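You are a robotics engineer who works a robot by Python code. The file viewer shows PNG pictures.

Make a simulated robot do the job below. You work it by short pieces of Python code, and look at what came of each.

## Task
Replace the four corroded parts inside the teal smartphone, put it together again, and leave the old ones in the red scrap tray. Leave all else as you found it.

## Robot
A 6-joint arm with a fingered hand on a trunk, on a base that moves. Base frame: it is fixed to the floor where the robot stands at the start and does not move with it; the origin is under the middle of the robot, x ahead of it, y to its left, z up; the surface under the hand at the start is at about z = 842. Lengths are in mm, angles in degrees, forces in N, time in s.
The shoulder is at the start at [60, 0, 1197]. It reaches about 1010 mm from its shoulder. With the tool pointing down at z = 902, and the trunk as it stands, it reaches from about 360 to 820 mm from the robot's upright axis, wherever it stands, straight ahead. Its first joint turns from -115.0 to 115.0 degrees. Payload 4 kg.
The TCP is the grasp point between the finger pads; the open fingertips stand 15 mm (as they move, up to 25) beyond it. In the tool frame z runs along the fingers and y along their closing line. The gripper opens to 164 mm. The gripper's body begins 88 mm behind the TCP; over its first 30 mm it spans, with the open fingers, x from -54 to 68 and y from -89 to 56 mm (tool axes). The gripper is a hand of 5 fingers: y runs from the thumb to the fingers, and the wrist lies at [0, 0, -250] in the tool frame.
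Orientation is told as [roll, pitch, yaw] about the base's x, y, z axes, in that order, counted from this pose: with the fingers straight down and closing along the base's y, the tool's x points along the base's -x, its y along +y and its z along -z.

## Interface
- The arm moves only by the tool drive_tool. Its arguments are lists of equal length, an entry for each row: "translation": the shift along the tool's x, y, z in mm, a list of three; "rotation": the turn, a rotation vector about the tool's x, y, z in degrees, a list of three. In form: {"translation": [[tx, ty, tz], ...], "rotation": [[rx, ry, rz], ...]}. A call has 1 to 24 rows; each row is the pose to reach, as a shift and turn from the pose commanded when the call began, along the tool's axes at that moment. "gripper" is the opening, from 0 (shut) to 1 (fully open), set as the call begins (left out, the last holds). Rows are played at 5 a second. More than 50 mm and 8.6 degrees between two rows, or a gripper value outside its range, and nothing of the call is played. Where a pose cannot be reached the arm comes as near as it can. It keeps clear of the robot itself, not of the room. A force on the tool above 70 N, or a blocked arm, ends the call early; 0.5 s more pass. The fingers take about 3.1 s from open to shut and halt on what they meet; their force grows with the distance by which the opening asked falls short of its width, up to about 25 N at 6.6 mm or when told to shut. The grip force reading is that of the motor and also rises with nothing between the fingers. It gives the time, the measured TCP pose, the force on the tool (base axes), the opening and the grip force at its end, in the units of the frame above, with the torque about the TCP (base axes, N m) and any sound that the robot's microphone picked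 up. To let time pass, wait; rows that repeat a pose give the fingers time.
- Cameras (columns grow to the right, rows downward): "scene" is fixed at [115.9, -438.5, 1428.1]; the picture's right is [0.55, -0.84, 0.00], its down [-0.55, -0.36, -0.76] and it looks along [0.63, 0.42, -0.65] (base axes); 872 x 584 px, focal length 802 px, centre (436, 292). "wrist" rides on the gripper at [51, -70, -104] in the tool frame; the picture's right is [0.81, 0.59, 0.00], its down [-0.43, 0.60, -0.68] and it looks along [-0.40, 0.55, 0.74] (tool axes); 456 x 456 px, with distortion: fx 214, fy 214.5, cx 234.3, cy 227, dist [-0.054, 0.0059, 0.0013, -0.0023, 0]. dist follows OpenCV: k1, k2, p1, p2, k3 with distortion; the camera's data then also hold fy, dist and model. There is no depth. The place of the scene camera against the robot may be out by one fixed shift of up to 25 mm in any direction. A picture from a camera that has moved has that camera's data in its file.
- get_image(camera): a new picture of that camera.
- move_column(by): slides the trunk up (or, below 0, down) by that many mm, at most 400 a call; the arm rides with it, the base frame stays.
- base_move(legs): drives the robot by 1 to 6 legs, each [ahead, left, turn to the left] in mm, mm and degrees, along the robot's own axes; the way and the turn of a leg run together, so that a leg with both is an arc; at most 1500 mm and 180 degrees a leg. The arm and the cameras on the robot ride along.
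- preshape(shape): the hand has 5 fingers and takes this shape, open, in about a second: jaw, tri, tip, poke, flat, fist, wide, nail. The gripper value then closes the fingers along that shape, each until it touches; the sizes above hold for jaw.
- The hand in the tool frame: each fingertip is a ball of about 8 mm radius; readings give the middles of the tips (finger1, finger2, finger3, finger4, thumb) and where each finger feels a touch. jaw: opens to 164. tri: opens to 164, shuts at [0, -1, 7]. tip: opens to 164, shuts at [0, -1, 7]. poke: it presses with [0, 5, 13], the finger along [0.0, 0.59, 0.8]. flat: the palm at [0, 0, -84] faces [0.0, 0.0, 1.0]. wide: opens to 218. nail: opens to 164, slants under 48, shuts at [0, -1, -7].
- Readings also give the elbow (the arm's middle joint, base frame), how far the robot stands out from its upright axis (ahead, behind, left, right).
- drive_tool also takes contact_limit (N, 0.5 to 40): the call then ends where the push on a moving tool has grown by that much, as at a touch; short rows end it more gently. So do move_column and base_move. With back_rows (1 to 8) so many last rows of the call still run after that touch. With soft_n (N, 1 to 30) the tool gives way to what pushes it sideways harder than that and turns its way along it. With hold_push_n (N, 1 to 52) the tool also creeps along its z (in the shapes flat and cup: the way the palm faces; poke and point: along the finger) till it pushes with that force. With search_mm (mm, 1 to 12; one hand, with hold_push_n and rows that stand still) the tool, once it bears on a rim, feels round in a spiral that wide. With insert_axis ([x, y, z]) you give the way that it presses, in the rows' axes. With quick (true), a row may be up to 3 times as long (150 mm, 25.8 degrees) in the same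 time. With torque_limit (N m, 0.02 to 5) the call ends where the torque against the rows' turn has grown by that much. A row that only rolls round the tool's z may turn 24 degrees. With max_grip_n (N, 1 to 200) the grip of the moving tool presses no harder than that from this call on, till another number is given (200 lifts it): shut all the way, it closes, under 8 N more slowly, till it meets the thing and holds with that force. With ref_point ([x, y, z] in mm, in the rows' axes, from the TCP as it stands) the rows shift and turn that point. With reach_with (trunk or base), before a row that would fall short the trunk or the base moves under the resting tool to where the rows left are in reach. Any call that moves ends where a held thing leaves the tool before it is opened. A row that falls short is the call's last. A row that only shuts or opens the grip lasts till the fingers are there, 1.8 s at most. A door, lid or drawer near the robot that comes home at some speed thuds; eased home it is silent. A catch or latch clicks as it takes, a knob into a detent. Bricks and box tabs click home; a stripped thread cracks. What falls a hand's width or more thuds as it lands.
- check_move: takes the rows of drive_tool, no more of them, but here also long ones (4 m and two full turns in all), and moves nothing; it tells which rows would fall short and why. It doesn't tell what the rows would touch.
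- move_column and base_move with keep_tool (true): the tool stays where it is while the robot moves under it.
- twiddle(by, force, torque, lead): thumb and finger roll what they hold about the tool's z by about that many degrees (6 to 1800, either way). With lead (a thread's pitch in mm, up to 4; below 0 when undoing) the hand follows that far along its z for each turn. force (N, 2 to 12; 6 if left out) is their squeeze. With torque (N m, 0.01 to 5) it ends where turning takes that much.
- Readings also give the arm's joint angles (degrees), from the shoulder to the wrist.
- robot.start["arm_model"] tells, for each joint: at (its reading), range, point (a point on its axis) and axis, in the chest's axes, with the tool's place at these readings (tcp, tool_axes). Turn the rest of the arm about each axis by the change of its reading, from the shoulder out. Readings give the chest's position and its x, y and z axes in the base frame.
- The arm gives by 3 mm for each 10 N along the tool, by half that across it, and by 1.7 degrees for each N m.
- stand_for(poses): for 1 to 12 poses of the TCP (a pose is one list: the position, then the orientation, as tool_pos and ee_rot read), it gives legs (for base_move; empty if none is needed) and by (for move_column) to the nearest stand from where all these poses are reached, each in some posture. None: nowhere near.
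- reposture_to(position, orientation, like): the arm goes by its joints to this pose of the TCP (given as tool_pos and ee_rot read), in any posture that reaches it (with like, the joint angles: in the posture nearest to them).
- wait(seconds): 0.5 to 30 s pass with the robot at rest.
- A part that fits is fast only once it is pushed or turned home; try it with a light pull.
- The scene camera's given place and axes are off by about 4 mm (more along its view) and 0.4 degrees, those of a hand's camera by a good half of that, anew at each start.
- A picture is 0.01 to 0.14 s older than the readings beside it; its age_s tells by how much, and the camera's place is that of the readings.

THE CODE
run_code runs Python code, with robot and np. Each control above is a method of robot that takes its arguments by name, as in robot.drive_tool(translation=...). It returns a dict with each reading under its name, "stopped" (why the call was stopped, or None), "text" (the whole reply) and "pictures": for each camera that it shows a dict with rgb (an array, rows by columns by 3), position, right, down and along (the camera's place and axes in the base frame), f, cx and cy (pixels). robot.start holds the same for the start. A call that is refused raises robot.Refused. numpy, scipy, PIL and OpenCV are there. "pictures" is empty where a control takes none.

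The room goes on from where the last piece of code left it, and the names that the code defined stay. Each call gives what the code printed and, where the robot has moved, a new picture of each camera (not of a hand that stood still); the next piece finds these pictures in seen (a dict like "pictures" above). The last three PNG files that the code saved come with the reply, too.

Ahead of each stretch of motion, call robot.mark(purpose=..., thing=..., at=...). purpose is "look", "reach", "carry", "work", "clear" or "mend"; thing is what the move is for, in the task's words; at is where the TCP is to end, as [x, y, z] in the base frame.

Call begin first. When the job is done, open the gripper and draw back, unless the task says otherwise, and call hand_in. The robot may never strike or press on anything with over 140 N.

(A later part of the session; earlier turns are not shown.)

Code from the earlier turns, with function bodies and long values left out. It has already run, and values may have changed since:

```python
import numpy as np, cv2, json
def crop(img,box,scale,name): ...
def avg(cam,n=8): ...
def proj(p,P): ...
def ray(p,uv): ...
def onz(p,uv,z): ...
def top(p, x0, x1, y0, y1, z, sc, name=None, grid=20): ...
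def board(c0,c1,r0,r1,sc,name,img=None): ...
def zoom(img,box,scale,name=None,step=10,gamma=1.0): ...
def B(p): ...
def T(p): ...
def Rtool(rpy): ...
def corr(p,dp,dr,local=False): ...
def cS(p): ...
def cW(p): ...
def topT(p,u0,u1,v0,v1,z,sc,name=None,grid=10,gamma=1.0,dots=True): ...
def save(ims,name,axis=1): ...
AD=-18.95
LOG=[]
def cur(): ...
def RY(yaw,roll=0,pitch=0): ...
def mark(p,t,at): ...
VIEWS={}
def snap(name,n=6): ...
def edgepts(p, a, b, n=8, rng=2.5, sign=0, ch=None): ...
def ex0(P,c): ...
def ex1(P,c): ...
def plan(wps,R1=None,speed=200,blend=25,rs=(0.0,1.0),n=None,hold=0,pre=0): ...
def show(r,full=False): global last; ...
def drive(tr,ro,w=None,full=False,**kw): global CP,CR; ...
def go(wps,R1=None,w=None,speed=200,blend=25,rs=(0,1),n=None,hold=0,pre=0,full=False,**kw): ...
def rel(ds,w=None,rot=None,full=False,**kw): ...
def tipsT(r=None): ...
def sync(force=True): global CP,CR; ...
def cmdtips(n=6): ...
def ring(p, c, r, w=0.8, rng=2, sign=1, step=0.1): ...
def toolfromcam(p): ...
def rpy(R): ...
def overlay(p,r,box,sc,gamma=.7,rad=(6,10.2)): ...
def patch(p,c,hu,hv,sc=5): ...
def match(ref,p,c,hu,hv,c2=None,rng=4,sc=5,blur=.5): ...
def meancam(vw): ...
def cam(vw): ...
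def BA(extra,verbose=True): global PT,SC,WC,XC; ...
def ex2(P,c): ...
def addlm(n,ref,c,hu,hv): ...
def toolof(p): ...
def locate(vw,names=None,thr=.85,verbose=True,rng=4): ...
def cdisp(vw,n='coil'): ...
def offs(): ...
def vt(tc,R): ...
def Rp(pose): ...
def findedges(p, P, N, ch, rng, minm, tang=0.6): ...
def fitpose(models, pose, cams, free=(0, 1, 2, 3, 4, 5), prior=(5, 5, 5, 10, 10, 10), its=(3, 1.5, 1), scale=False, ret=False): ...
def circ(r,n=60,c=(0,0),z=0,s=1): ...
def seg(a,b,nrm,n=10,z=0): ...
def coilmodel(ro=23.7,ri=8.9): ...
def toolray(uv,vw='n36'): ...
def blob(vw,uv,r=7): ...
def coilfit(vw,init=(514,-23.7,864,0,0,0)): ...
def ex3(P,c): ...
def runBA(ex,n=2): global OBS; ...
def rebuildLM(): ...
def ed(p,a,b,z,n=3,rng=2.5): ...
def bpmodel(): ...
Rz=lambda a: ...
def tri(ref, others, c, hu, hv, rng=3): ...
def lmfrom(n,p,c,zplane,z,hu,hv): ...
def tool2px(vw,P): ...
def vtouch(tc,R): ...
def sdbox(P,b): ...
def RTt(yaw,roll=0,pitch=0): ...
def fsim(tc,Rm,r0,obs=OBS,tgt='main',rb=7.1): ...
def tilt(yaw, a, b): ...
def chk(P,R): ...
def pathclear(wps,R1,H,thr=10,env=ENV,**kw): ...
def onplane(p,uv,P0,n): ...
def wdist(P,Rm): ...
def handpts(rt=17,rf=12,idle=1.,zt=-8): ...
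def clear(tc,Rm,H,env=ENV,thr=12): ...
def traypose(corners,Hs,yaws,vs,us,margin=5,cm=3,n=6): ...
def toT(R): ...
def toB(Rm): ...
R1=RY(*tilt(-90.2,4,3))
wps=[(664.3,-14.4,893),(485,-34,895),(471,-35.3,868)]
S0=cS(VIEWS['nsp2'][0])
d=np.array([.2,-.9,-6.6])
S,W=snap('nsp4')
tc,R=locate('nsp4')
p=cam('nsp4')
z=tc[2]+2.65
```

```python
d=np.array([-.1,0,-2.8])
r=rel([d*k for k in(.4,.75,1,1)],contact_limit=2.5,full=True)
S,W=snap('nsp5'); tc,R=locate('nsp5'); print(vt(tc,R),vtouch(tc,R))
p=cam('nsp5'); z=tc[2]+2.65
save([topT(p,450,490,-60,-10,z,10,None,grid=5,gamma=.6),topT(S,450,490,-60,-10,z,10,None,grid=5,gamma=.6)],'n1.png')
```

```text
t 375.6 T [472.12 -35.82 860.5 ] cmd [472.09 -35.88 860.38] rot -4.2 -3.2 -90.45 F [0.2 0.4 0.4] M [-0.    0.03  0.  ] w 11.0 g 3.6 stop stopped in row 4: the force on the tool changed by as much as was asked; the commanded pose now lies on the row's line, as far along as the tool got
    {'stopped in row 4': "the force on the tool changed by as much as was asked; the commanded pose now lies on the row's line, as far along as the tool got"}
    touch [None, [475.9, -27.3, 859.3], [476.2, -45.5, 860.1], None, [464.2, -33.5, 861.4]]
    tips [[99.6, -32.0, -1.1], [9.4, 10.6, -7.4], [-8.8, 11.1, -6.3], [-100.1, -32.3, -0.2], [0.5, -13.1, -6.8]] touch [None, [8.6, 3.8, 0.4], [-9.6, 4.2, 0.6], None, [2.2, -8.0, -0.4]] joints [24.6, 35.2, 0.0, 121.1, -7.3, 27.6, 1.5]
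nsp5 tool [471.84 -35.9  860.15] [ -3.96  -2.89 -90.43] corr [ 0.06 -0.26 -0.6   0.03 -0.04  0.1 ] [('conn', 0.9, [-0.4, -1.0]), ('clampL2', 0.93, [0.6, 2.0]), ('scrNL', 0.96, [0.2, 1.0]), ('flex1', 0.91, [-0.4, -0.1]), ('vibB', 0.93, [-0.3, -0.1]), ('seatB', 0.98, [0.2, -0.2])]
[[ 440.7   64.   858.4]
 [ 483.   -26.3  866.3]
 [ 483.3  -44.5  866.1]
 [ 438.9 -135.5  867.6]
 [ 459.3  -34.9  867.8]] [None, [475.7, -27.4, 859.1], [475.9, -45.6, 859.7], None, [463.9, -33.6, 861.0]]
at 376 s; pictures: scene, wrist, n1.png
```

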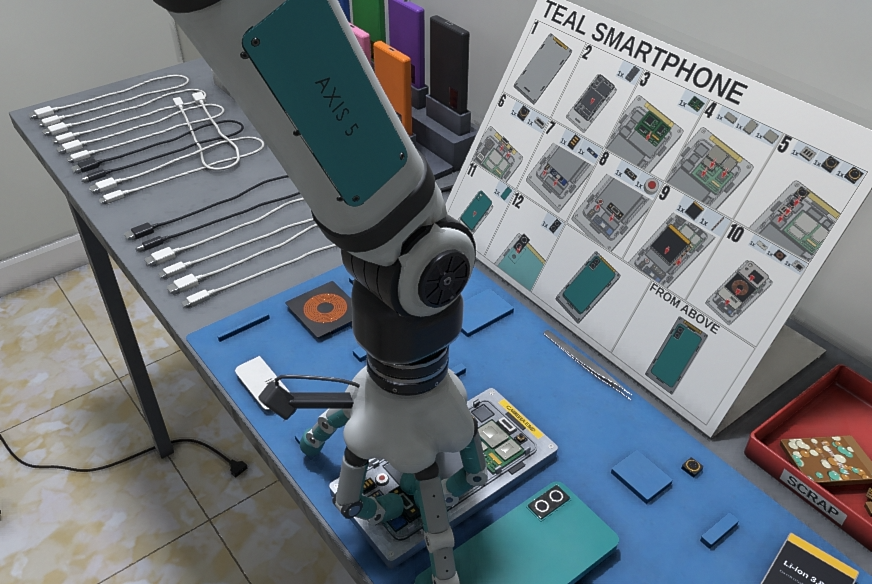

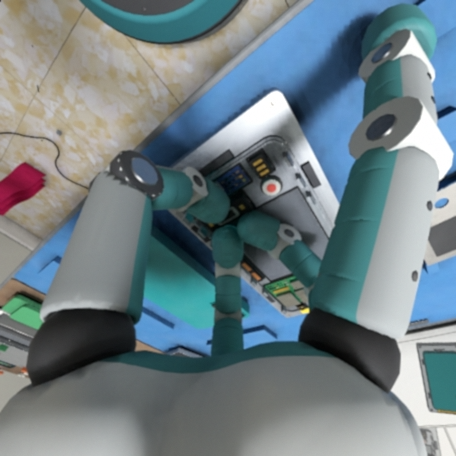

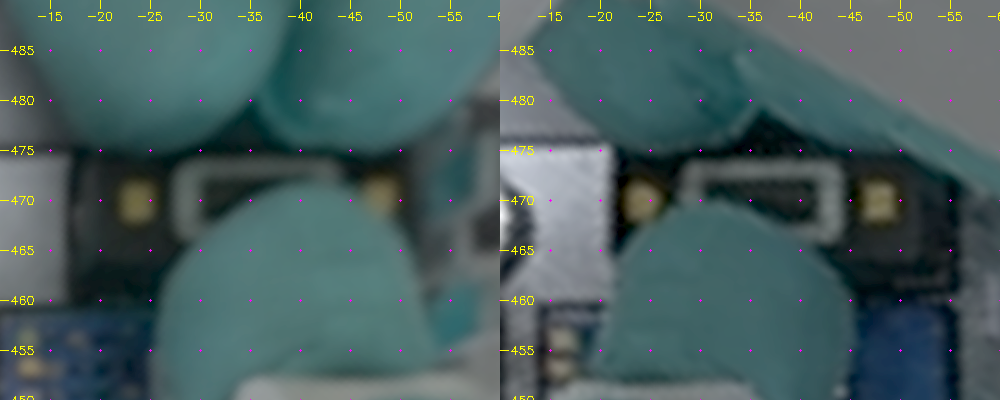

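```python
mark('clear','new speaker',(472,-35.9,860.4))
r=rel([(0,0,0)]*2,w=17.5,max_grip_n=200,full=True)
mark('reach','new speaker',(483.5,-35.8,865.5))
go([(472,-35.9,867.5),(483.3,-35.8,866.3)],RY(-90.2,0,0),speed=40,blend=4,rs=(.2,1))
S,W=snap('nsp6'); tc,R=locate('nsp6'); print(vt(tc,R),vtouch(tc,R))
p=cam('nsp6'); z=862.6
save([topT(p,450,490,-60,-10,z,10,None,grid=5,gamma=.6),topT(S,450,490,-60,-10,z,10,None,grid=5,gamma=.6)],'n1.png')
```

```text
t 376.7 T [472.22 -35.79 860.5 ] cmd [472.09 -35.88 860.38] rot -4.2 -3.2 -90.45 F [-0.1 -0.4  1.3] M [-0.03 -0.01  0.  ] w 17.3 g 0.1 stop None
    {'mean force': [-0.09, 0.02, 0.33]}
    tips [[99.6, -32.0, -1.1], [9.8, 13.9, -6.6], [-10.1, 13.5, -6.7], [-100.1, -32.3, -0.2], [0.1, -17.4, -7.9]] touch None joints [24.6, 35.2, 0.0, 121.1, -7.4, 27.6, 1.5]
t 377.8 T [481.8  -35.99 865.8 ] cmd [483.3 -35.8 866.3] rot -0.3 0.0 -90.45 F [ 0.1 -0.5 -0.1] M [-0.01 -0.    0.02] w 17.9 g 0.1 stop None
nsp6 tool [482.48 -35.83 865.47] [ -0.23  -0.02 -90.49] corr [ 0.42  0.19 -0.56  0.01  0.03  0.02] [('clampL2', 0.91, [0.8, 1.8]), ('scrNL', 0.97, [-0.0, 0.2]), ('vibB', 0.87, [-0.4, -0.8]), ('seatB', 0.97, [0.0, -0.5])]
[[ 446.5   77.2  875.8]
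 [ 496.5  -26.1  872. ]
 [ 496.9  -45.9  873.1]
 [ 445.2 -147.2  875.9]
 [ 465.1  -35.6  873.4]] []
at 378 s; pictures: scene, wrist, n1.png
```

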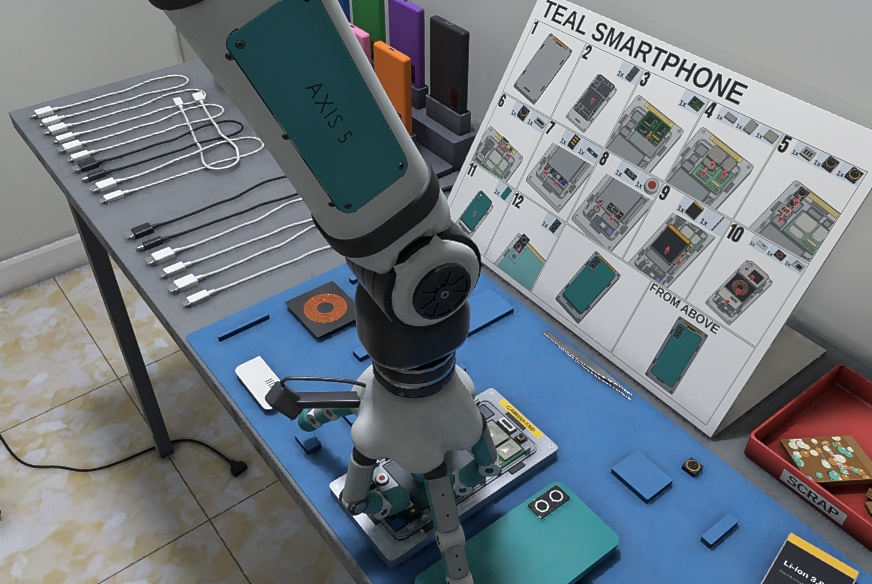

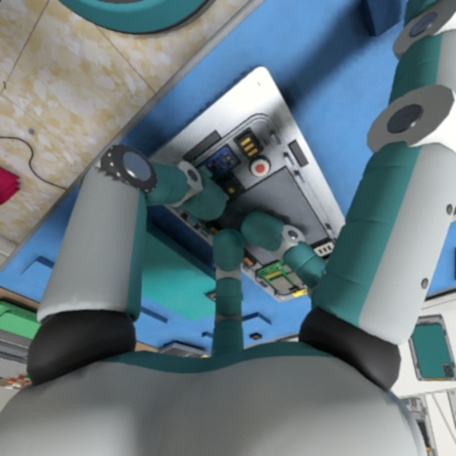

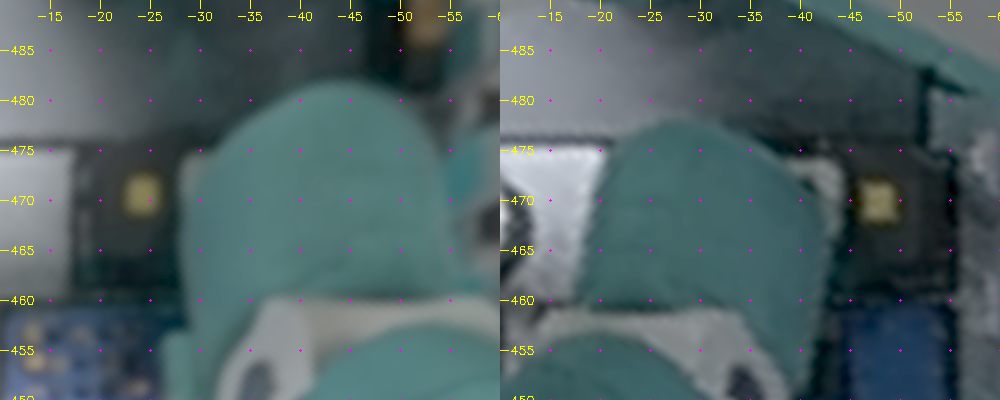

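```python
mark('work','new speaker',(485.5,-35.8,861.4))
r=rel([(1.5,0,-1),(2.6,0,-2.5),(2.6,0,-4),(2.6,0,-5.3),(2.6,0,-6.3),(2.6,0,-7.2),(2.6,0,-7.2)],contact_limit=9,full=True)
S,W=snap('nsp7'); tc,R=locate('nsp7'); print(vt(tc,R),vtouch(tc,R))
p=cam('nsp7'); z=861.4
save([topT(p,450,490,-60,-10,z,10,None,grid=5,gamma=.6),topT(S,450,490,-60,-10,z,10,None,grid=5,gamma=.6)],'n1.png')
```

```text
t 379.3 T [484.42 -34.99 861.6 ] cmd [485.9 -35.8 859.1] rot -0.3 0.0 -90.45 F [-0.6  0.1  5.7] M [-0.01  0.1   0.04] w 18.0 g 0.1 stop None
    {'heard': 'snap'}
    touch [None, None, None, None, [468.5, -34.8, 863.2]]
    tips [[113.0, -36.5, -10.4], [9.8, 13.9, -6.6], [-10.0, 14.5, -7.7], [-112.6, -35.9, -10.6], [0.3, -14.9, -9.4]] touch [None, None, None, None, [0.1, -15.9, -1.5]] joints [26.3, 34.9, 0.0, 121.5, -0.2, 23.9, -6.6]
nsp7 tool [484.59 -35.13 860.49] [ -0.34  -0.06 -90.5 ] corr [ 0.58 -0.24 -0.58 -0.01  0.03 -0.03] [('scrNL', 0.97, [-0.1, 0.2]), ('seatB', 0.97, [0.3, -0.3])]
[[ 449.1   78.2  871. ]
 [ 498.6  -25.4  867. ]
 [ 499.   -45.2  868.1]
 [ 447.8 -147.4  871.4]
 [ 469.8  -34.7  870. ]] [None, None, None, None, [468.7, -34.9, 862.1]]
at 379 s; pictures: scene, wrist, n1.png
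```

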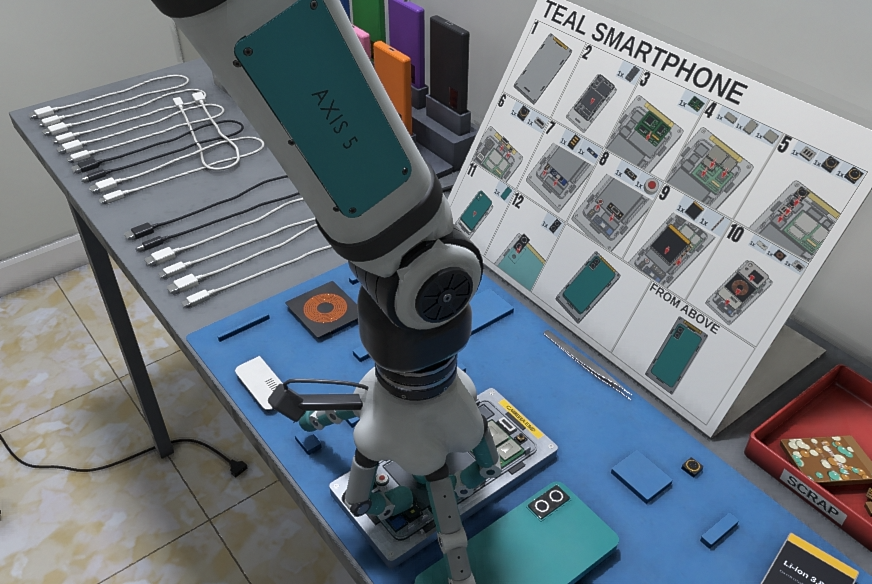

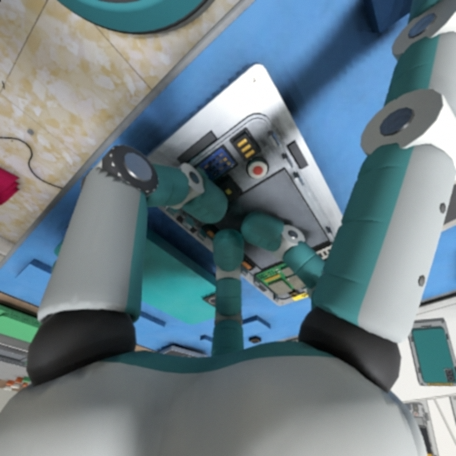

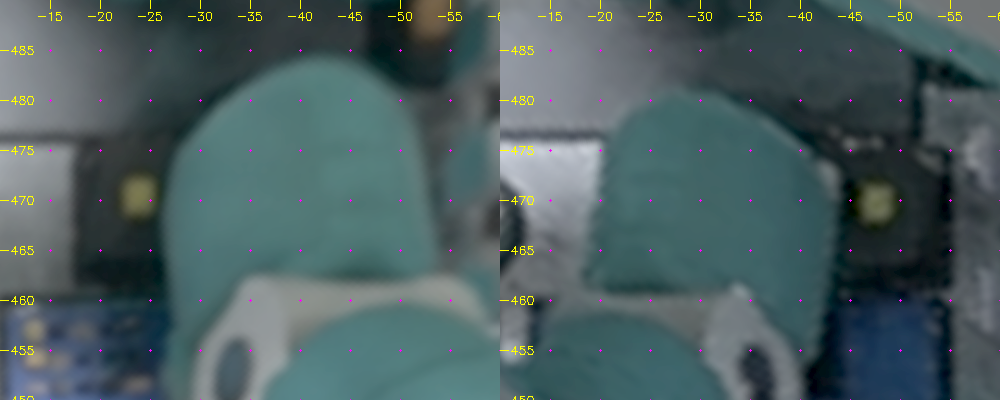

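```python
def rr(l):
    f=np.array(l['fingertips']); return np.hypot(f[:,0],f[:,1]).round(0).astype(int).tolist(), f[:,2].round(0).astype(int).tolist()
for i,l in enumerate(LOG):
    if i<70 or 112<i<121:
        e=l['ee_rot']; print(i,l['time'],T(l['tool_pos']).round(1).tolist(),[e[0],e[1],round(e[2]-AD,0)],T(l['force']).round(0).tolist(),l['width'],l['grasp_force'],*rr(l),''.join('-' if t is None else 'x' for t in (l.get('touch') or [None]*5)),l.get('heard') or '',(l['stopped'] or '')[18:45])
```

```text
4 [94, 47, 46, 97, 50] [6, 6, 6, 4, 7] xxx-x  the force on the tool chang
17 33.9 [512.1, -126.0, 863.0] [-0.2, -0.2, -0.0] [-1.0, -0.0, -1.0] 78.2 13.8 [93, 47, 46, 97, 50] [6, 6, 6, 4, 7] -xx-x  
18 35.2 [512.3, -127.6, 861.9] [-0.2, -0.1, -0.0] [1.0, -0.0, 0.0] 79.8 14.3 [93, 47, 46, 97, 50] [6, 6, 6, 4, 7] -xx-x  the force on the tool chang
19 36.9 [512.1, -127.7, 861.7] [-0.2, -0.1, -0.0] [0.0, -0.0, 0.0] 92.6 0.1 [114, 54, 53, 114, 56] [-8, 6, 6, -7, 7] -----  
20 38.8 [518.2, -19.7, 904.8] [-0.2, -0.1, -0.0] [0.0, -0.0, -0.0] 92.6 0.0 [119, 54, 53, 114, 56] [-11, 6, 6, -7, 7] -----  
21 39.7 [518.3, -19.8, 904.8] [-0.2, -0.1, -0.0] [1.0, 0.0, -0.0] 163.2 0.1 [119, 88, 90, 117, 91] [-11, 7, 7, -10, 7] -----  
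22 41.2 [512.9, -4.1, 877.5] [0.5, 0.0, -0.0] [-0.0, -0.0, 0.0] 114.8 6.4 [120, 62, 63, 118, 68] [-11, 7, 6, -11, 8] -----  
23 43.4 [513.5, -4.7, 869.3] [0.4, 0.0, -0.0] [0.0, -1.0, 1.0] 112.6 0.0 [115, 62, 63, 114, 64] [-8, 7, 6, -7, 6] -----  the force on the tool chang
24 45.0 [513.1, -4.0, 868.2] [1.2, 0.0, -0.0] [0.0, 0.0, -0.0] 91.4 0.0 [116, 44, 45, 114, 65] [-8, 6, 8, -7, 7] ----x  
25 46.9 [512.1, -4.5, 869.8] [-0.2, 0.0, -0.0] [-1.0, -3.0, -1.0] 74.1 6.1 [98, 28, 28, 100, 60] [4, 6, 5, 3, 6] -xx-x  
26 48.3 [513.9, -3.4, 869.8] [-0.2, -0.1, -0.0] [-1.0, -6.0, 1.0] 75.2 6.1 [93, 27, 27, 97, 62] [5, 5, 6, 4, 7] -xxxx  
27 49.2 [512.5, -3.8, 870.2] [-0.1, -0.1, -0.0] [1.0, -2.0, 0.0] 74.6 9.3 [93, 28, 28, 97, 60] [5, 4, 5, 2, 7] -xxxx  
28 50.9 [512.2, -5.0, 875.0] [-0.3, -0.1, -0.0] [-1.0, -4.0, 2.0] 72.6 4.8 [99, 26, 27, 100, 58] [2, 6, 5, 3, 6] ----x  
29 52.0 [513.4, -5.1, 875.1] [-0.8, 0.3, -0.0] [1.0, -3.0, 2.0] 69.5 5.4 [104, 26, 27, 103, 57] [0, 5, 5, 0, 7] --x-x  the held thing left the too
30 53.3 [512.3, -4.0, 877.1] [-0.8, 0.2, -0.0] [-1.0, -0.0, 6.0] 61.2 9.9 [94, 22, 23, 94, 51] [5, 5, 5, 4, 6] -xx-x  
31 56.0 [513.8, -3.1, 883.7] [-0.7, 0.1, -0.0] [1.0, 1.0, 1.0] 59.1 10.0 [94, 21, 22, 94, 50] [5, 5, 5, 4, 6] -xx-x pop 
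32 57.1 [518.8, 10.5, 901.0] [-0.7, 0.1, -0.0] [-1.0, -0.0, -0.0] 40.1 0.1 [117, 18, 17, 117, 39] [-9, 7, 6, -9, 6] -----  the held thing left the too
33 63.1 [513.8, 1.7, 883.8] [1.1, 0.3, -0.0] [1.0, 1.0, -0.0] 120.9 0.1 [120, 68, 68, 116, 69] [-11, 7, 7, -10, 7] -----  
34 64.9 [513.0, 1.9, 870.7] [1.1, 0.3, -0.0] [-1.0, -1.0, 1.0] 120.9 0.1 [120, 68, 68, 116, 69] [-11, 7, 7, -10, 7] -----  
35 69.7 [515.6, 0.4, 872.5] [0.9, 0.0, -0.0] [1.0, -3.0, 3.0] 71.7 4.2 [102, 24, 24, 107, 62] [0, 6, 6, -1, 7] -xx-x  
36 70.8 [514.7, -1.5, 870.5] [0.5, 0.1, -0.0] [-1.0, -0.0, 2.0] 71.3 4.0 [102, 24, 26, 108, 62] [0, 6, 5, -2, 7] -xx-x  
37 72.7 [514.3, -1.8, 881.7] [0.6, 0.2, -0.0] [0.0, -0.0, -0.0] 57.7 4.2 [100, 21, 21, 101, 47] [2, 5, 5, 2, 7] -----  the held thing left the too
38 74.1 [514.2, -1.7, 881.8] [0.6, 0.2, -0.0] [-0.0, -1.0, 0.0] 154.3 0.1 [117, 86, 87, 117, 89] [-12, 8, 8, -10, 6] ----- snap 
39 78.1 [514.3, -11.8, 891.0] [0.3, -0.4, -0.0] [-1.0, -0.0, -1.0] 71.6 0.0 [117, 44, 44, 117, 44] [-12, 6, 7, -10, 6] -----  
40 79.4 [514.3, -11.9, 891.1] [0.3, -0.4, -0.0] [0.0, 1.0, 0.0] 61.7 0.1 [118, 36, 35, 117, 33] [-10, 0, 2, -9, 0] -----  
41 80.7 [514.4, -11.9, 891.1] [0.3, -0.4, -0.0] [-0.0, 1.0, 0.0] 51.2 0.0 [114, 34, 33, 117, 34] [-7, -5, -5, -9, -5] -----  
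42 81.7 [514.4, -11.9, 891.1] [0.3, -0.4, -0.0] [-0.0, 1.0, 0.0] 47.0 0.0 [118, 31, 31, 114, 31] [-11, -7, -7, -9, -7] -----  
43 82.6 [514.4, -11.9, 891.1] [0.3, -0.4, -0.0] [-1.0, 0.0, 0.0] 36.2 0.0 [119, 27, 26, 115, 26] [-11, -8, -8, -7, -7] -----  
44 86.5 [513.4, 2.2, 877.1] [0.3, -0.3, -0.0] [-0.0, 0.0, -0.0] 120.1 0.0 [119, 69, 69, 115, 69] [-11, 8, 6, -8, 6] -----  
45 87.7 [515.1, 2.6, 870.8] [0.3, -0.4, -0.0] [-1.0, 1.0, -0.0] 120.1 0.1 [119, 69, 69, 115, 69] [-11, 8, 6, -8, 6] -----  
46 95.4 [515.2, 0.9, 868.7] [0.2, -0.4, -0.0] [-0.0, -4.0, 1.0] 82.4 2.3 [109, 33, 33, 109, 66] [-3, -4, -4, -3, 6] ----x  
47 104.7 [515.2, 0.9, 868.7] [0.2, -0.4, -0.0] [0.0, -3.0, 0.0] 82.4 1.8 [109, 33, 33, 109, 66] [-3, -4, -4, -3, 6] ----x  
48 111.8 [513.3, -0.6, 863.3] [-5.5, 0.0, -0.0] [1.0, -3.0, 2.0] 81.8 2.0 [109, 33, 33, 109, 64] [-3, -4, -4, -3, 7] ----x  
49 123.1 [513.6, -1.1, 863.0] [-5.5, -0.1, -0.0] [-0.0, -6.0, 3.0] 80.2 4.7 [98, 31, 31, 99, 62] [3, -5, -6, 2, 6] ---xx  
50 130.0 [514.7, -5.9, 864.1] [-5.4, -0.1, -0.0] [0.0, -1.0, 3.0] 85.2 5.1 [98, 28, 28, 99, 59] [3, -9, -8, 3, 6] -xxxx  
51 131.8 [513.9, -6.9, 866.1] [-2.9, 0.2, -0.0] [-0.0, -3.0, 2.0] 84.8 4.5 [98, 29, 28, 99, 57] [3, -8, -8, 3, 6] -xx-x pop 
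52 133.2 [514.2, -10.1, 866.8] [-2.8, 0.2, -0.0] [-1.0, -1.0, 0.0] 85.0 5.3 [98, 28, 28, 99, 55] [3, -8, -8, 3, 6] -xx-x  
53 134.7 [512.2, -9.2, 887.1] [-2.7, 0.2, -0.0] [-1.0, 0.0, -1.0] 86.6 4.7 [98, 28, 28, 99, 54] [3, -8, -8, 3, 6] -xx-x  
54 137.8 [553.0, 237.6, 864.1] [-2.8, 0.2, -0.0] [0.0, 0.0, -1.0] 85.8 3.3 [107, 29, 29, 106, 56] [-3, -8, -8, -2, 6] -xx-x  
55 139.7 [552.9, 236.0, 854.5] [-3.4, -0.2, 0.0] [0.0, 0.0, 2.0] 86.5 2.4 [107, 29, 29, 106, 56] [-3, -8, -8, -2, 6] -xx-x  the force on the tool chang
56 141.3 [553.4, 235.0, 857.8] [0.7, -0.2, -0.0] [-1.0, 1.0, -0.0] 113.7 0.1 [119, 65, 65, 117, 65] [-11, 6, 7, -10, 7] -----  
57 143.5 [521.8, 112.7, 903.8] [0.4, 0.5, -35.0] [-1.0, 1.0, 0.0] 113.7 0.1 [119, 65, 65, 117, 65] [-11, 6, 7, -10, 7] -----  
58 146.8 [470.9, -23.6, 876.8] [1.3, 0.4, -90.0] [0.0, 1.0, -1.0] 38.3 0.0 [119, 27, 27, 119, 27] [-11, -8, -7, -10, -7] -----  
59 147.7 [469.2, -24.6, 867.3] [1.7, 0.1, -90.0] [1.0, -0.0, 0.0] 38.3 0.0 [119, 27, 27, 118, 27] [-11, -8, -7, -11, -7] -----  
60 149.2 [468.8, -24.1, 862.9] [1.7, 0.1, -90.0] [-0.0, 0.0, 0.0] 38.5 0.1 [119, 27, 27, 117, 27] [-11, -8, -8, -9, -7] --x--  the force on the tool chang
61 150.7 [467.7, -25.0, 862.9] [0.4, -0.1, -90.0] [1.0, -0.0, 2.0] 28.2 3.5 [112, 20, 18, 111, 24] [-5, -8, -8, -5, -8] -xx-x  
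62 152.6 [468.7, -23.3, 874.4] [0.3, -0.1, -90.0] [1.0, 1.0, -1.0] 27.6 3.3 [104, 18, 18, 105, 24] [-1, -8, -8, -1, -8] -xx-x pop 
63 155.5 [449.0, 166.2, 856.2] [-0.1, -0.2, -90.0] [1.0, -1.0, -1.0] 26.2 3.4 [104, 18, 18, 105, 24] [-1, -8, -8, -1, -7] -xx-x  
64 157.6 [449.4, 167.2, 848.6] [-0.1, -0.1, -90.0] [1.0, 0.0, 0.0] 27.8 3.9 [104, 18, 18, 105, 24] [-1, -8, -8, -1, -8] xxxxx  the force on the tool chang
65 159.4 [450.2, 167.0, 847.3] [-0.1, -0.2, -90.0] [1.0, -0.0, -0.0] 39.3 0.1 [119, 28, 29, 117, 28] [-12, -8, -8, -11, -7] -----  
66 160.2 [447.4, 166.9, 869.3] [0.0, -0.1, -90.0] [0.0, -0.0, 1.0] 39.3 0.0 [119, 28, 29, 117, 28] [-11, -8, -8, -11, -7] -----  
67 162.6 [575.4, -24.4, 878.8] [-3.1, 0.0, -90.0] [-0.0, -0.0, -0.0] 63.0 0.1 [119, 39, 40, 117, 40] [-11, 2, 2, -11, 2] -----  
68 163.9 [578.9, -23.4, 870.1] [-3.0, 0.2, -90.0] [1.0, 1.0, -0.0] 56.4 0.0 [119, 37, 38, 118, 37] [-11, -2, -2, -10, -2] -----  
69 165.8 [577.0, -23.5, 866.7] [-3.1, 0.2, -90.0] [-0.0, -1.0, 1.0] 56.6 0.0 [118, 37, 38, 120, 37] [-11, -2, -2, -12, -2] ----x  the force on the tool chang
113 295.1 [523.5, -20.9, 870.6] [0.4, -0.1, -18.0] [-0.0, 1.0, 1.0] 53.8 0.1 [118, 35, 34, 117, 35] [-11, -3, -4, -10, -5] -----  
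114 297.2 [525.2, -21.3, 866.5] [0.1, -0.2, -18.0] [1.0, -1.0, 2.0] 54.7 0.1 [118, 36, 36, 117, 34] [-11, -3, -3, -10, -3] ----x  the force on the tool chang
115 298.1 [525.4, -20.9, 866.0] [0.1, -0.2, -18.0] [0.0, -1.0, 4.0] 54.7 0.1 [118, 36, 36, 117, 35] [-11, -3, -3, -10, -4] ----x  
116 299.5 [525.1, -21.1, 863.4] [0.1, -0.1, -18.0] [-2.0, -2.0, 7.0] 52.5 5.3 [106, 35, 34, 105, 34] [-1, -4, -5, 0, -5] -xx-x  
117 300.4 [525.1, -21.2, 863.3] [0.0, 0.0, -18.0] [-2.0, -1.0, 8.0] 52.4 13.5 [98, 35, 33, 96, 34] [2, -4, -5, 5, -5] xxx-x  
118 303.5 [524.9, -19.9, 876.6] [0.5, -0.1, -18.0] [0.0, 0.0, -1.0] 52.4 13.1 [94, 36, 31, 94, 33] [6, -4, -6, 4, -4] -xx-x pop 
119 308.7 [812.3, -240.0, 876.8] [12.7, -5.9, -50.0] [1.0, 0.0, 0.0] 48.9 13.1 [94, 36, 28, 94, 34] [6, -4, -7, 4, -5] -xx-x  
120 310.8 [812.8, -238.8, 877.9] [12.7, -5.8, -50.0] [-1.0, 0.0, -0.0] 58.5 0.0 [119, 37, 37, 117, 37] [-11, -1, -1, -9, 0] -----
at 379 s; pictures: none, as the robot has not moved
```

```python
ims=[]
for vw in list(VIEWS.keys())[-40:]:
    l=VIEWS[vw][2]; P=T(l['tool_pos'])
    if P[0]>700: print(vw,P.round(1),l['ee_rot'])
cand=[vw for vw in VIEWS if T(VIEWS[vw][2]['tool_pos'])[0]>700]
for vw in cand[-3:]:
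    ims.append(topT(cW(VIEWS[vw][1]) ,625,740,-335,-225,853.5,3.5,None,grid=10,gamma=.7))
ims.append(topT(S,625,740,-335,-225,853.5,3.5,None,grid=10,gamma=.7))
save(ims,'n1.png')
topT(S,740,900,-330,-160,847,5,'n2.png',grid=10,gamma=.7)
R1=RY(12,0,0); H=handpts(36,36,0)
wps=[(486,-35.8,905),(660,-255,905),(679,-277.5,878)]
print(pathclear(wps,R1,H,speed=200,blend=[30,40],rs=(.08,.85)))
print(clear((679,-277.5,856.5),RTt(12),H),clear((679,-277.5,856.5),RTt(12),handpts(34,34,.6)))
print(chk((679,-277.5,856),R1))
```

```text
t2 [ 812.3 -240.   876.8] [12.7, -5.9, -69.3]
t3 [ 797.4 -274.   876.2] [11.7, -6.0, -79.7]
t4 [ 810.  -270.4  876.1] [12.7, -6.5, -79.8]
(23, {'cover': (3.2, [486.0, -36.0, 861.0]), 'jig': (-4.6, [486.0, -36.0, 861.0]), 'phone': (-12.6, [486.0, -36.0, 861.0])})
{'mat': 6.4, 'table': 8.4, 'wR': 7.2, 'spbat': -4.8} {'mat': 5.4, 'table': 7.4, 'wN': 10.6, 'wR': 8.7, 'spbat': -2.5}
every row is in reach
fingertips at the last pose, as now bent (base frame): [[432.0, -505.0, 867.0], [541.0, -469.0, 862.0], [561.0, -470.0, 862.0], [657.0, -533.0, 866.0], [547.0, -498.0, 864.0]]
at 379 s; pictures: scene, wrist, n1.png, n2.png
```

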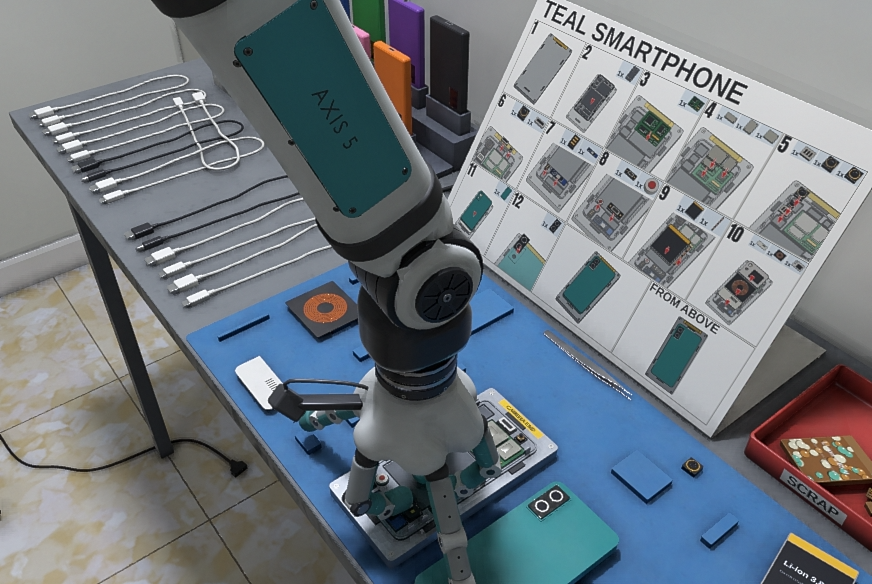

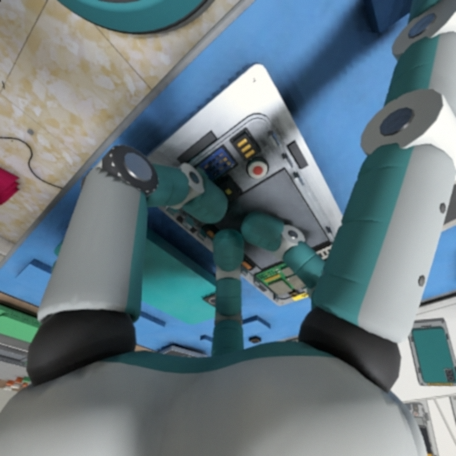

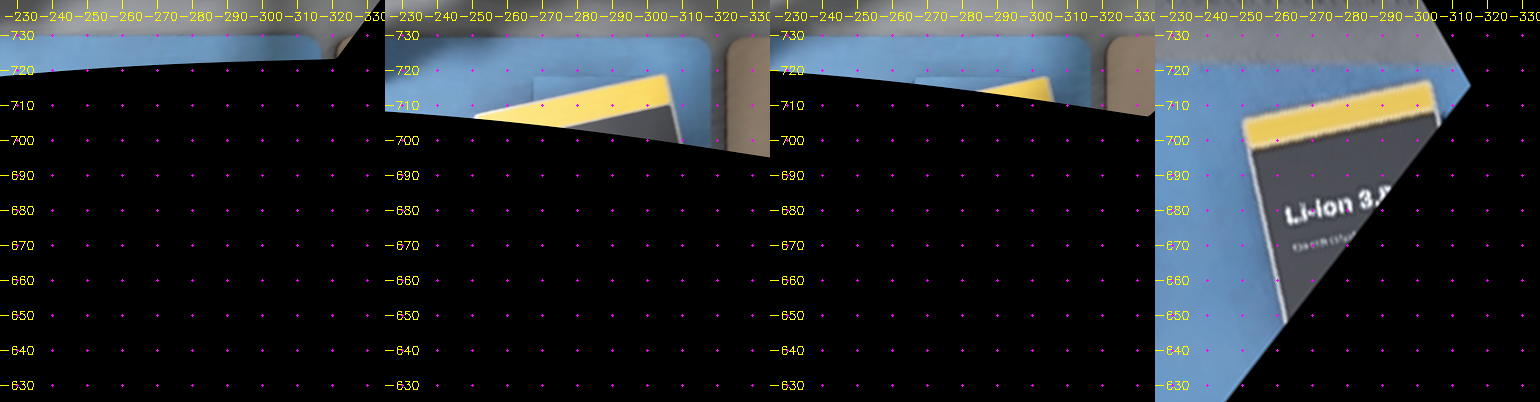

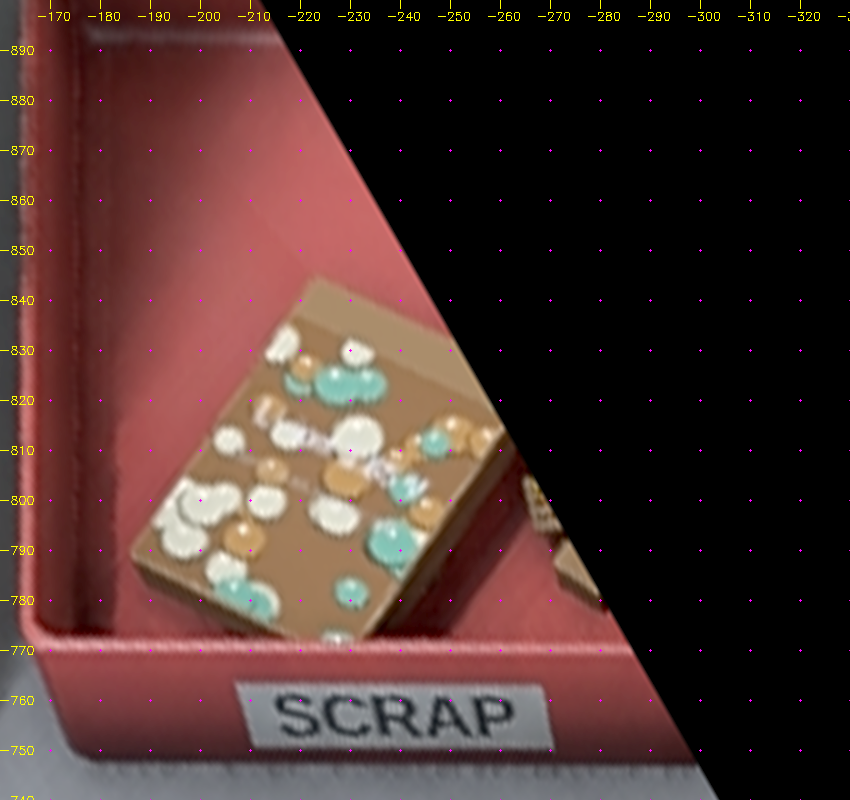

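```python
ims=[]
for vw in ['t2','t3','nsp0','c7a']:
    ims.append(topT(cW(VIEWS[vw][1]),420,900,-600,-200,843,1.0,None,grid=50,gamma=.7))
save(ims,'n1.png')
print([ (vw,T(VIEWS[vw][2]['tool_pos']).round().tolist(),round(VIEWS[vw][2]['ee_rot'][2]-AD)) for vw in VIEWS if T(VIEWS[vw][2]['tool_pos'])[2]>880])
```

```text
[('0', [520.0, 3.0, 1041.0], 19), ('1', [523.0, -27.0, 927.0], 0), ('cover_up', [525.0, -19.0, 883.0], 0), ('coil_over', [518.0, -20.0, 905.0], 0), ('coil_h', [514.0, -3.0, 884.0], 0), ('coil_pad', [519.0, 11.0, 901.0], 0), ('coil_drop', [519.0, 11.0, 901.0], 0), ('c2d', [514.0, -2.0, 882.0], 0), ('n62', [514.0, -12.0, 891.0], 0), ('n54', [514.0, -12.0, 891.0], 0), ('n46', [514.0, -12.0, 891.0], 0), ('n36', [514.0, -12.0, 891.0], 0), ('c3i', [512.0, -9.0, 887.0], 0), ('c1', [594.0, 1.0, 883.0], -90), ('t1', [790.0, -247.0, 903.0], -60)]
at 379 s; pictures: n1.png
```

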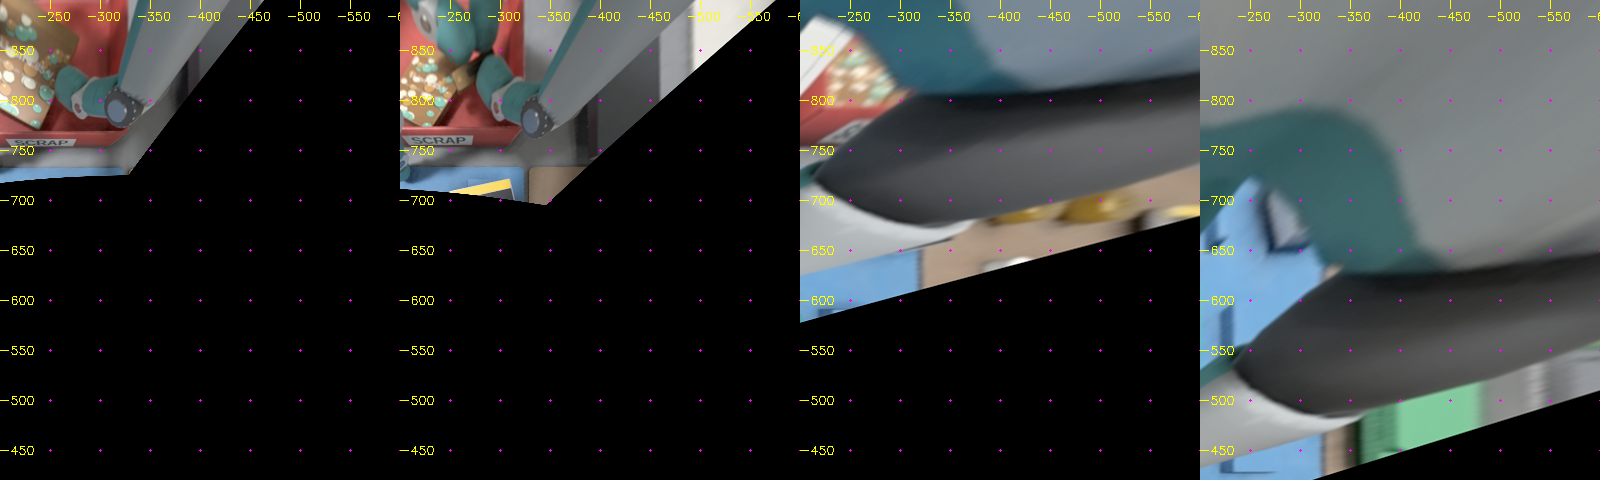

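```python
ims=[]
for vw in ['0','1','nsp0','t1']:
    ims.append(cv2.resize(VIEWS[vw][1]['rgb'],None,fx=1.7,fy=1.7,interpolation=cv2.INTER_CUBIC))
save([np.concatenate(ims[:2],1),np.concatenate(ims[2:],1)],'n1.png',axis=0)
save([topT(cW(VIEWS[vw][1]),400,800,-600,-200,843,1.5,None,grid=50,gamma=.7) for vw in ['0','c1']],'n2.png')
```

```text
at 379 s; pictures: n1.png, n2.png
```

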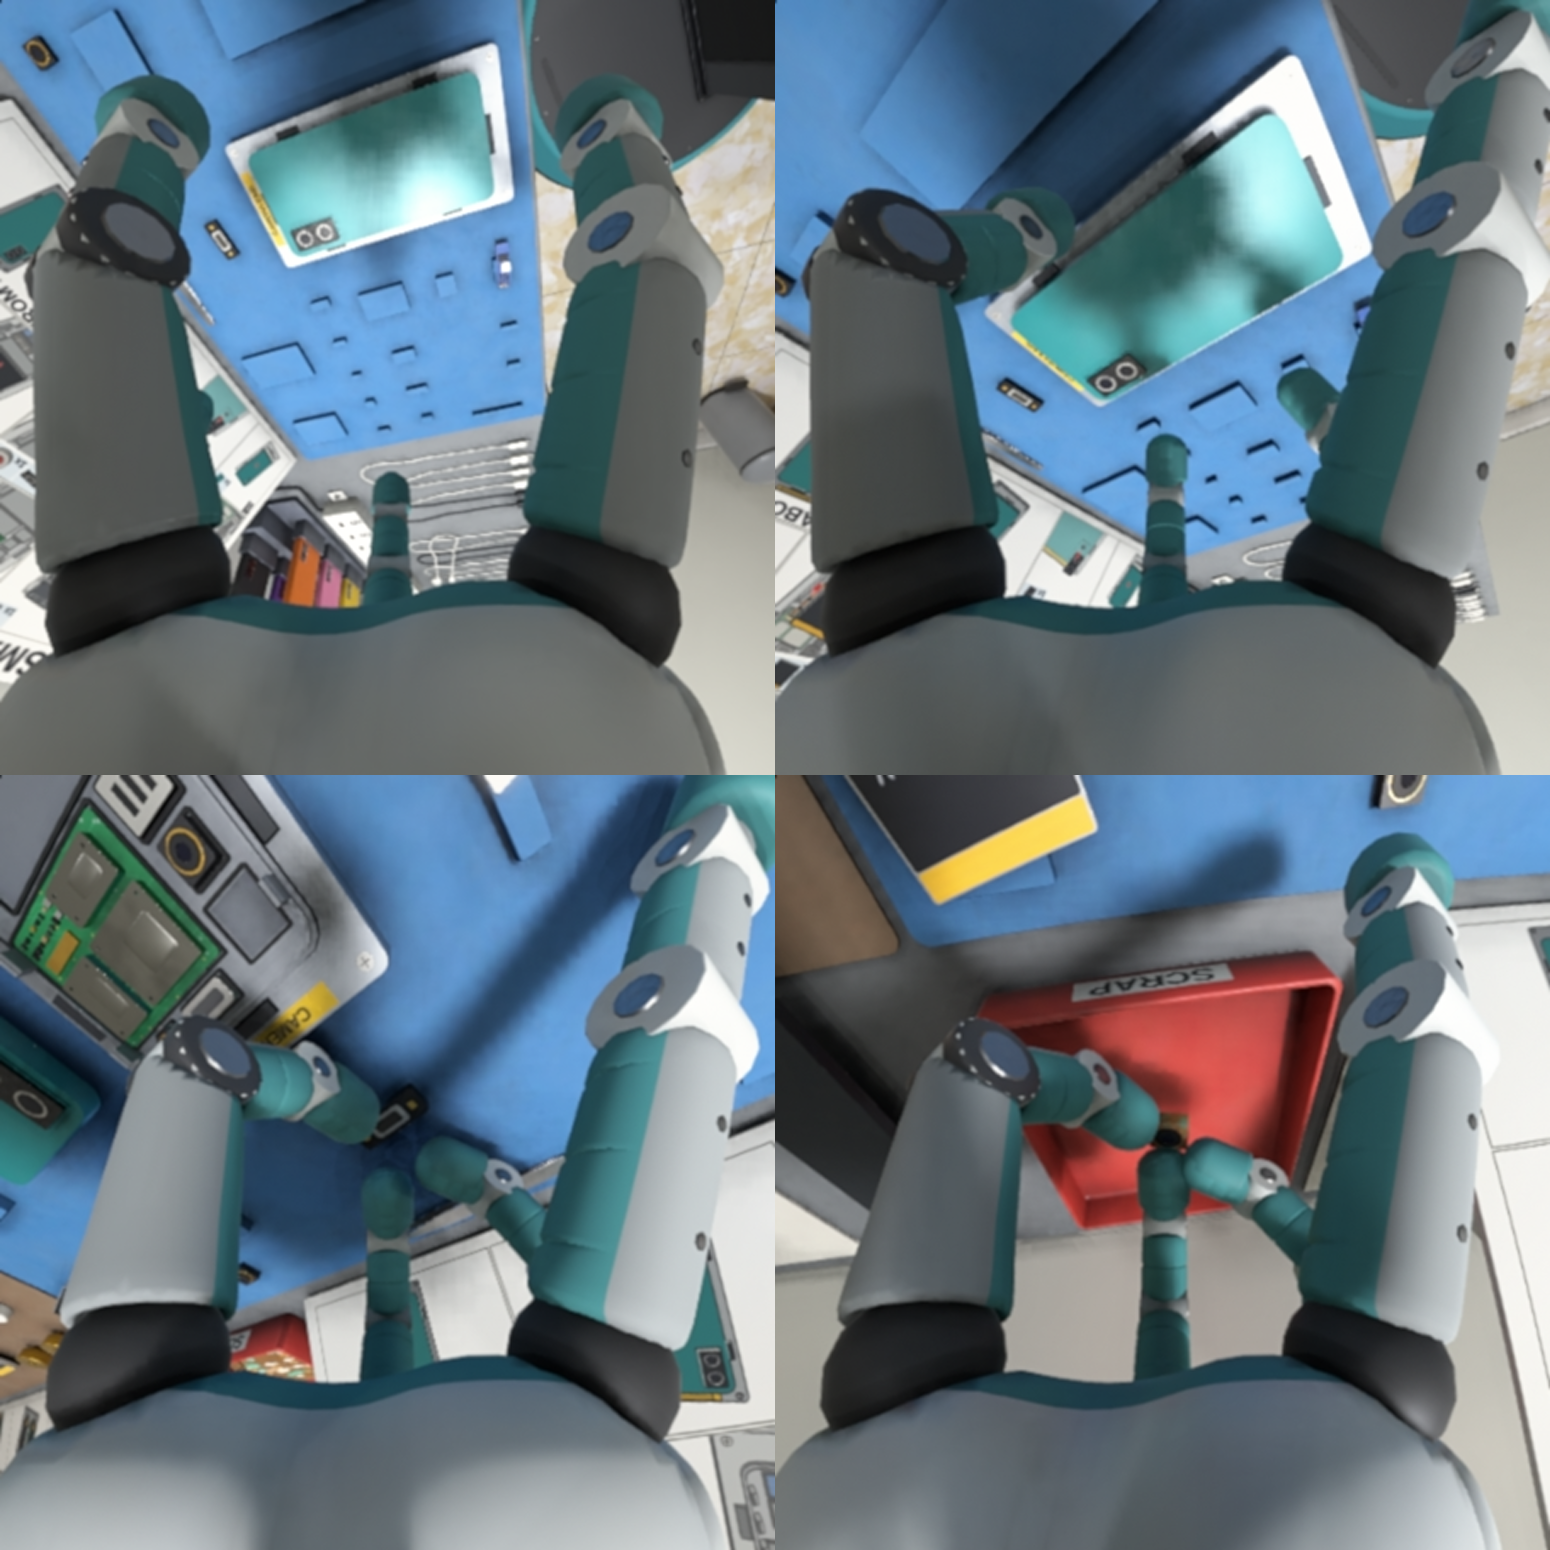

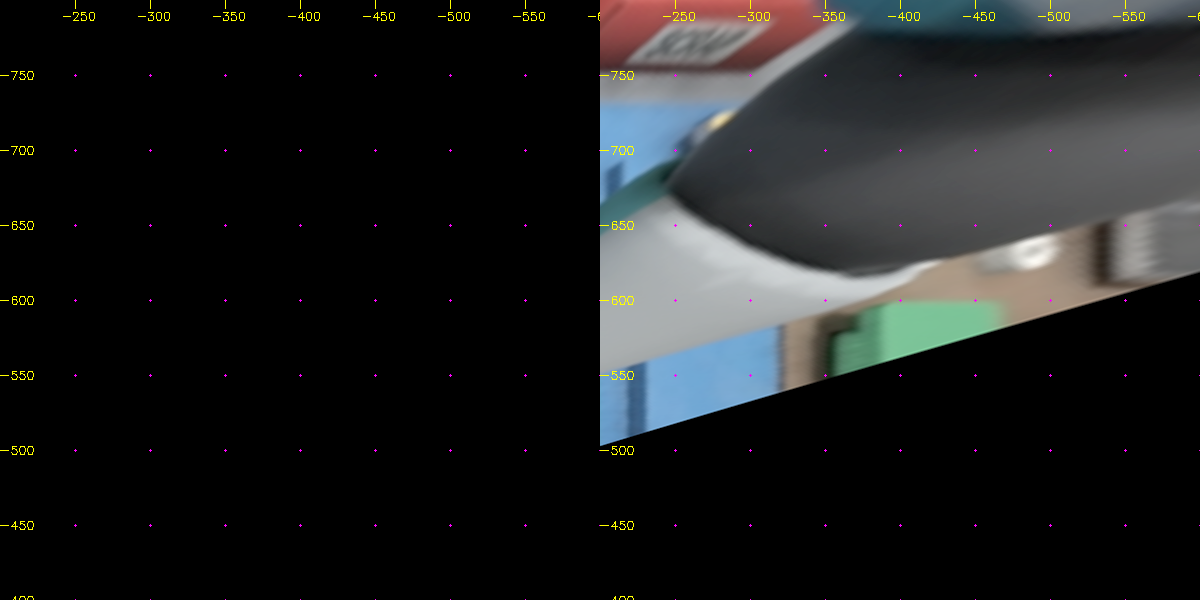

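```python
mark('reach','new battery',(677.7,-279.9,857))
wps=[(486,-35.8,905),(660,-258,905),(677.7,-279.9,876)]
go(wps,RY(12,0,0),w=57,speed=200,blend=[30,40],rs=(.08,.85),max_grip_n=200,full=True)
S,W=snap('nb0'); tc,R=locate('nb0'); print(vt(tc,R))
p=cam('nb0')
save([topT(p,630,730,-335,-230,853.5,6,None,grid=10,gamma=.7),topT(S,630,730,-335,-230,853.5,6,None,grid=10,gamma=.7)],'n1.png')
topT(S,440,610,-75,25,860,6,'n2.png',grid=10)
```

```text
t 384.9 T [ 674.   -281.37  875.4 ] cmd [ 677.7 -279.9  876. ] rot -0.2 0.2 11.55 F [-0.1  0.1  0.8] M [-0.02  0.    0.02] w 56.0 g 0.2 stop None
    tips [[113.0, -36.5, -10.4], [20.9, 29.0, -3.3], [-20.6, 29.7, -2.3], [-112.6, -35.9, -10.6], [-0.1, -37.4, -2.5]] touch None joints [44.8, 62.5, 0.0, 62.4, -0.3, 55.0, -127.3]
nb0 tool [ 673.77 -281.37  875.55] [-0.13  0.23 11.64] corr [0. 0. 0. 0. 0. 0.] []
[[ 570.5 -339.9  886.5]
 [ 647.5 -257.2  878.9]
 [ 688.  -248.1  877.7]
 [ 791.3 -293.8  885.8]
 [ 681.4 -318.   878.1]]
at 385 s; pictures: scene, wrist, n1.png, n2.png
```

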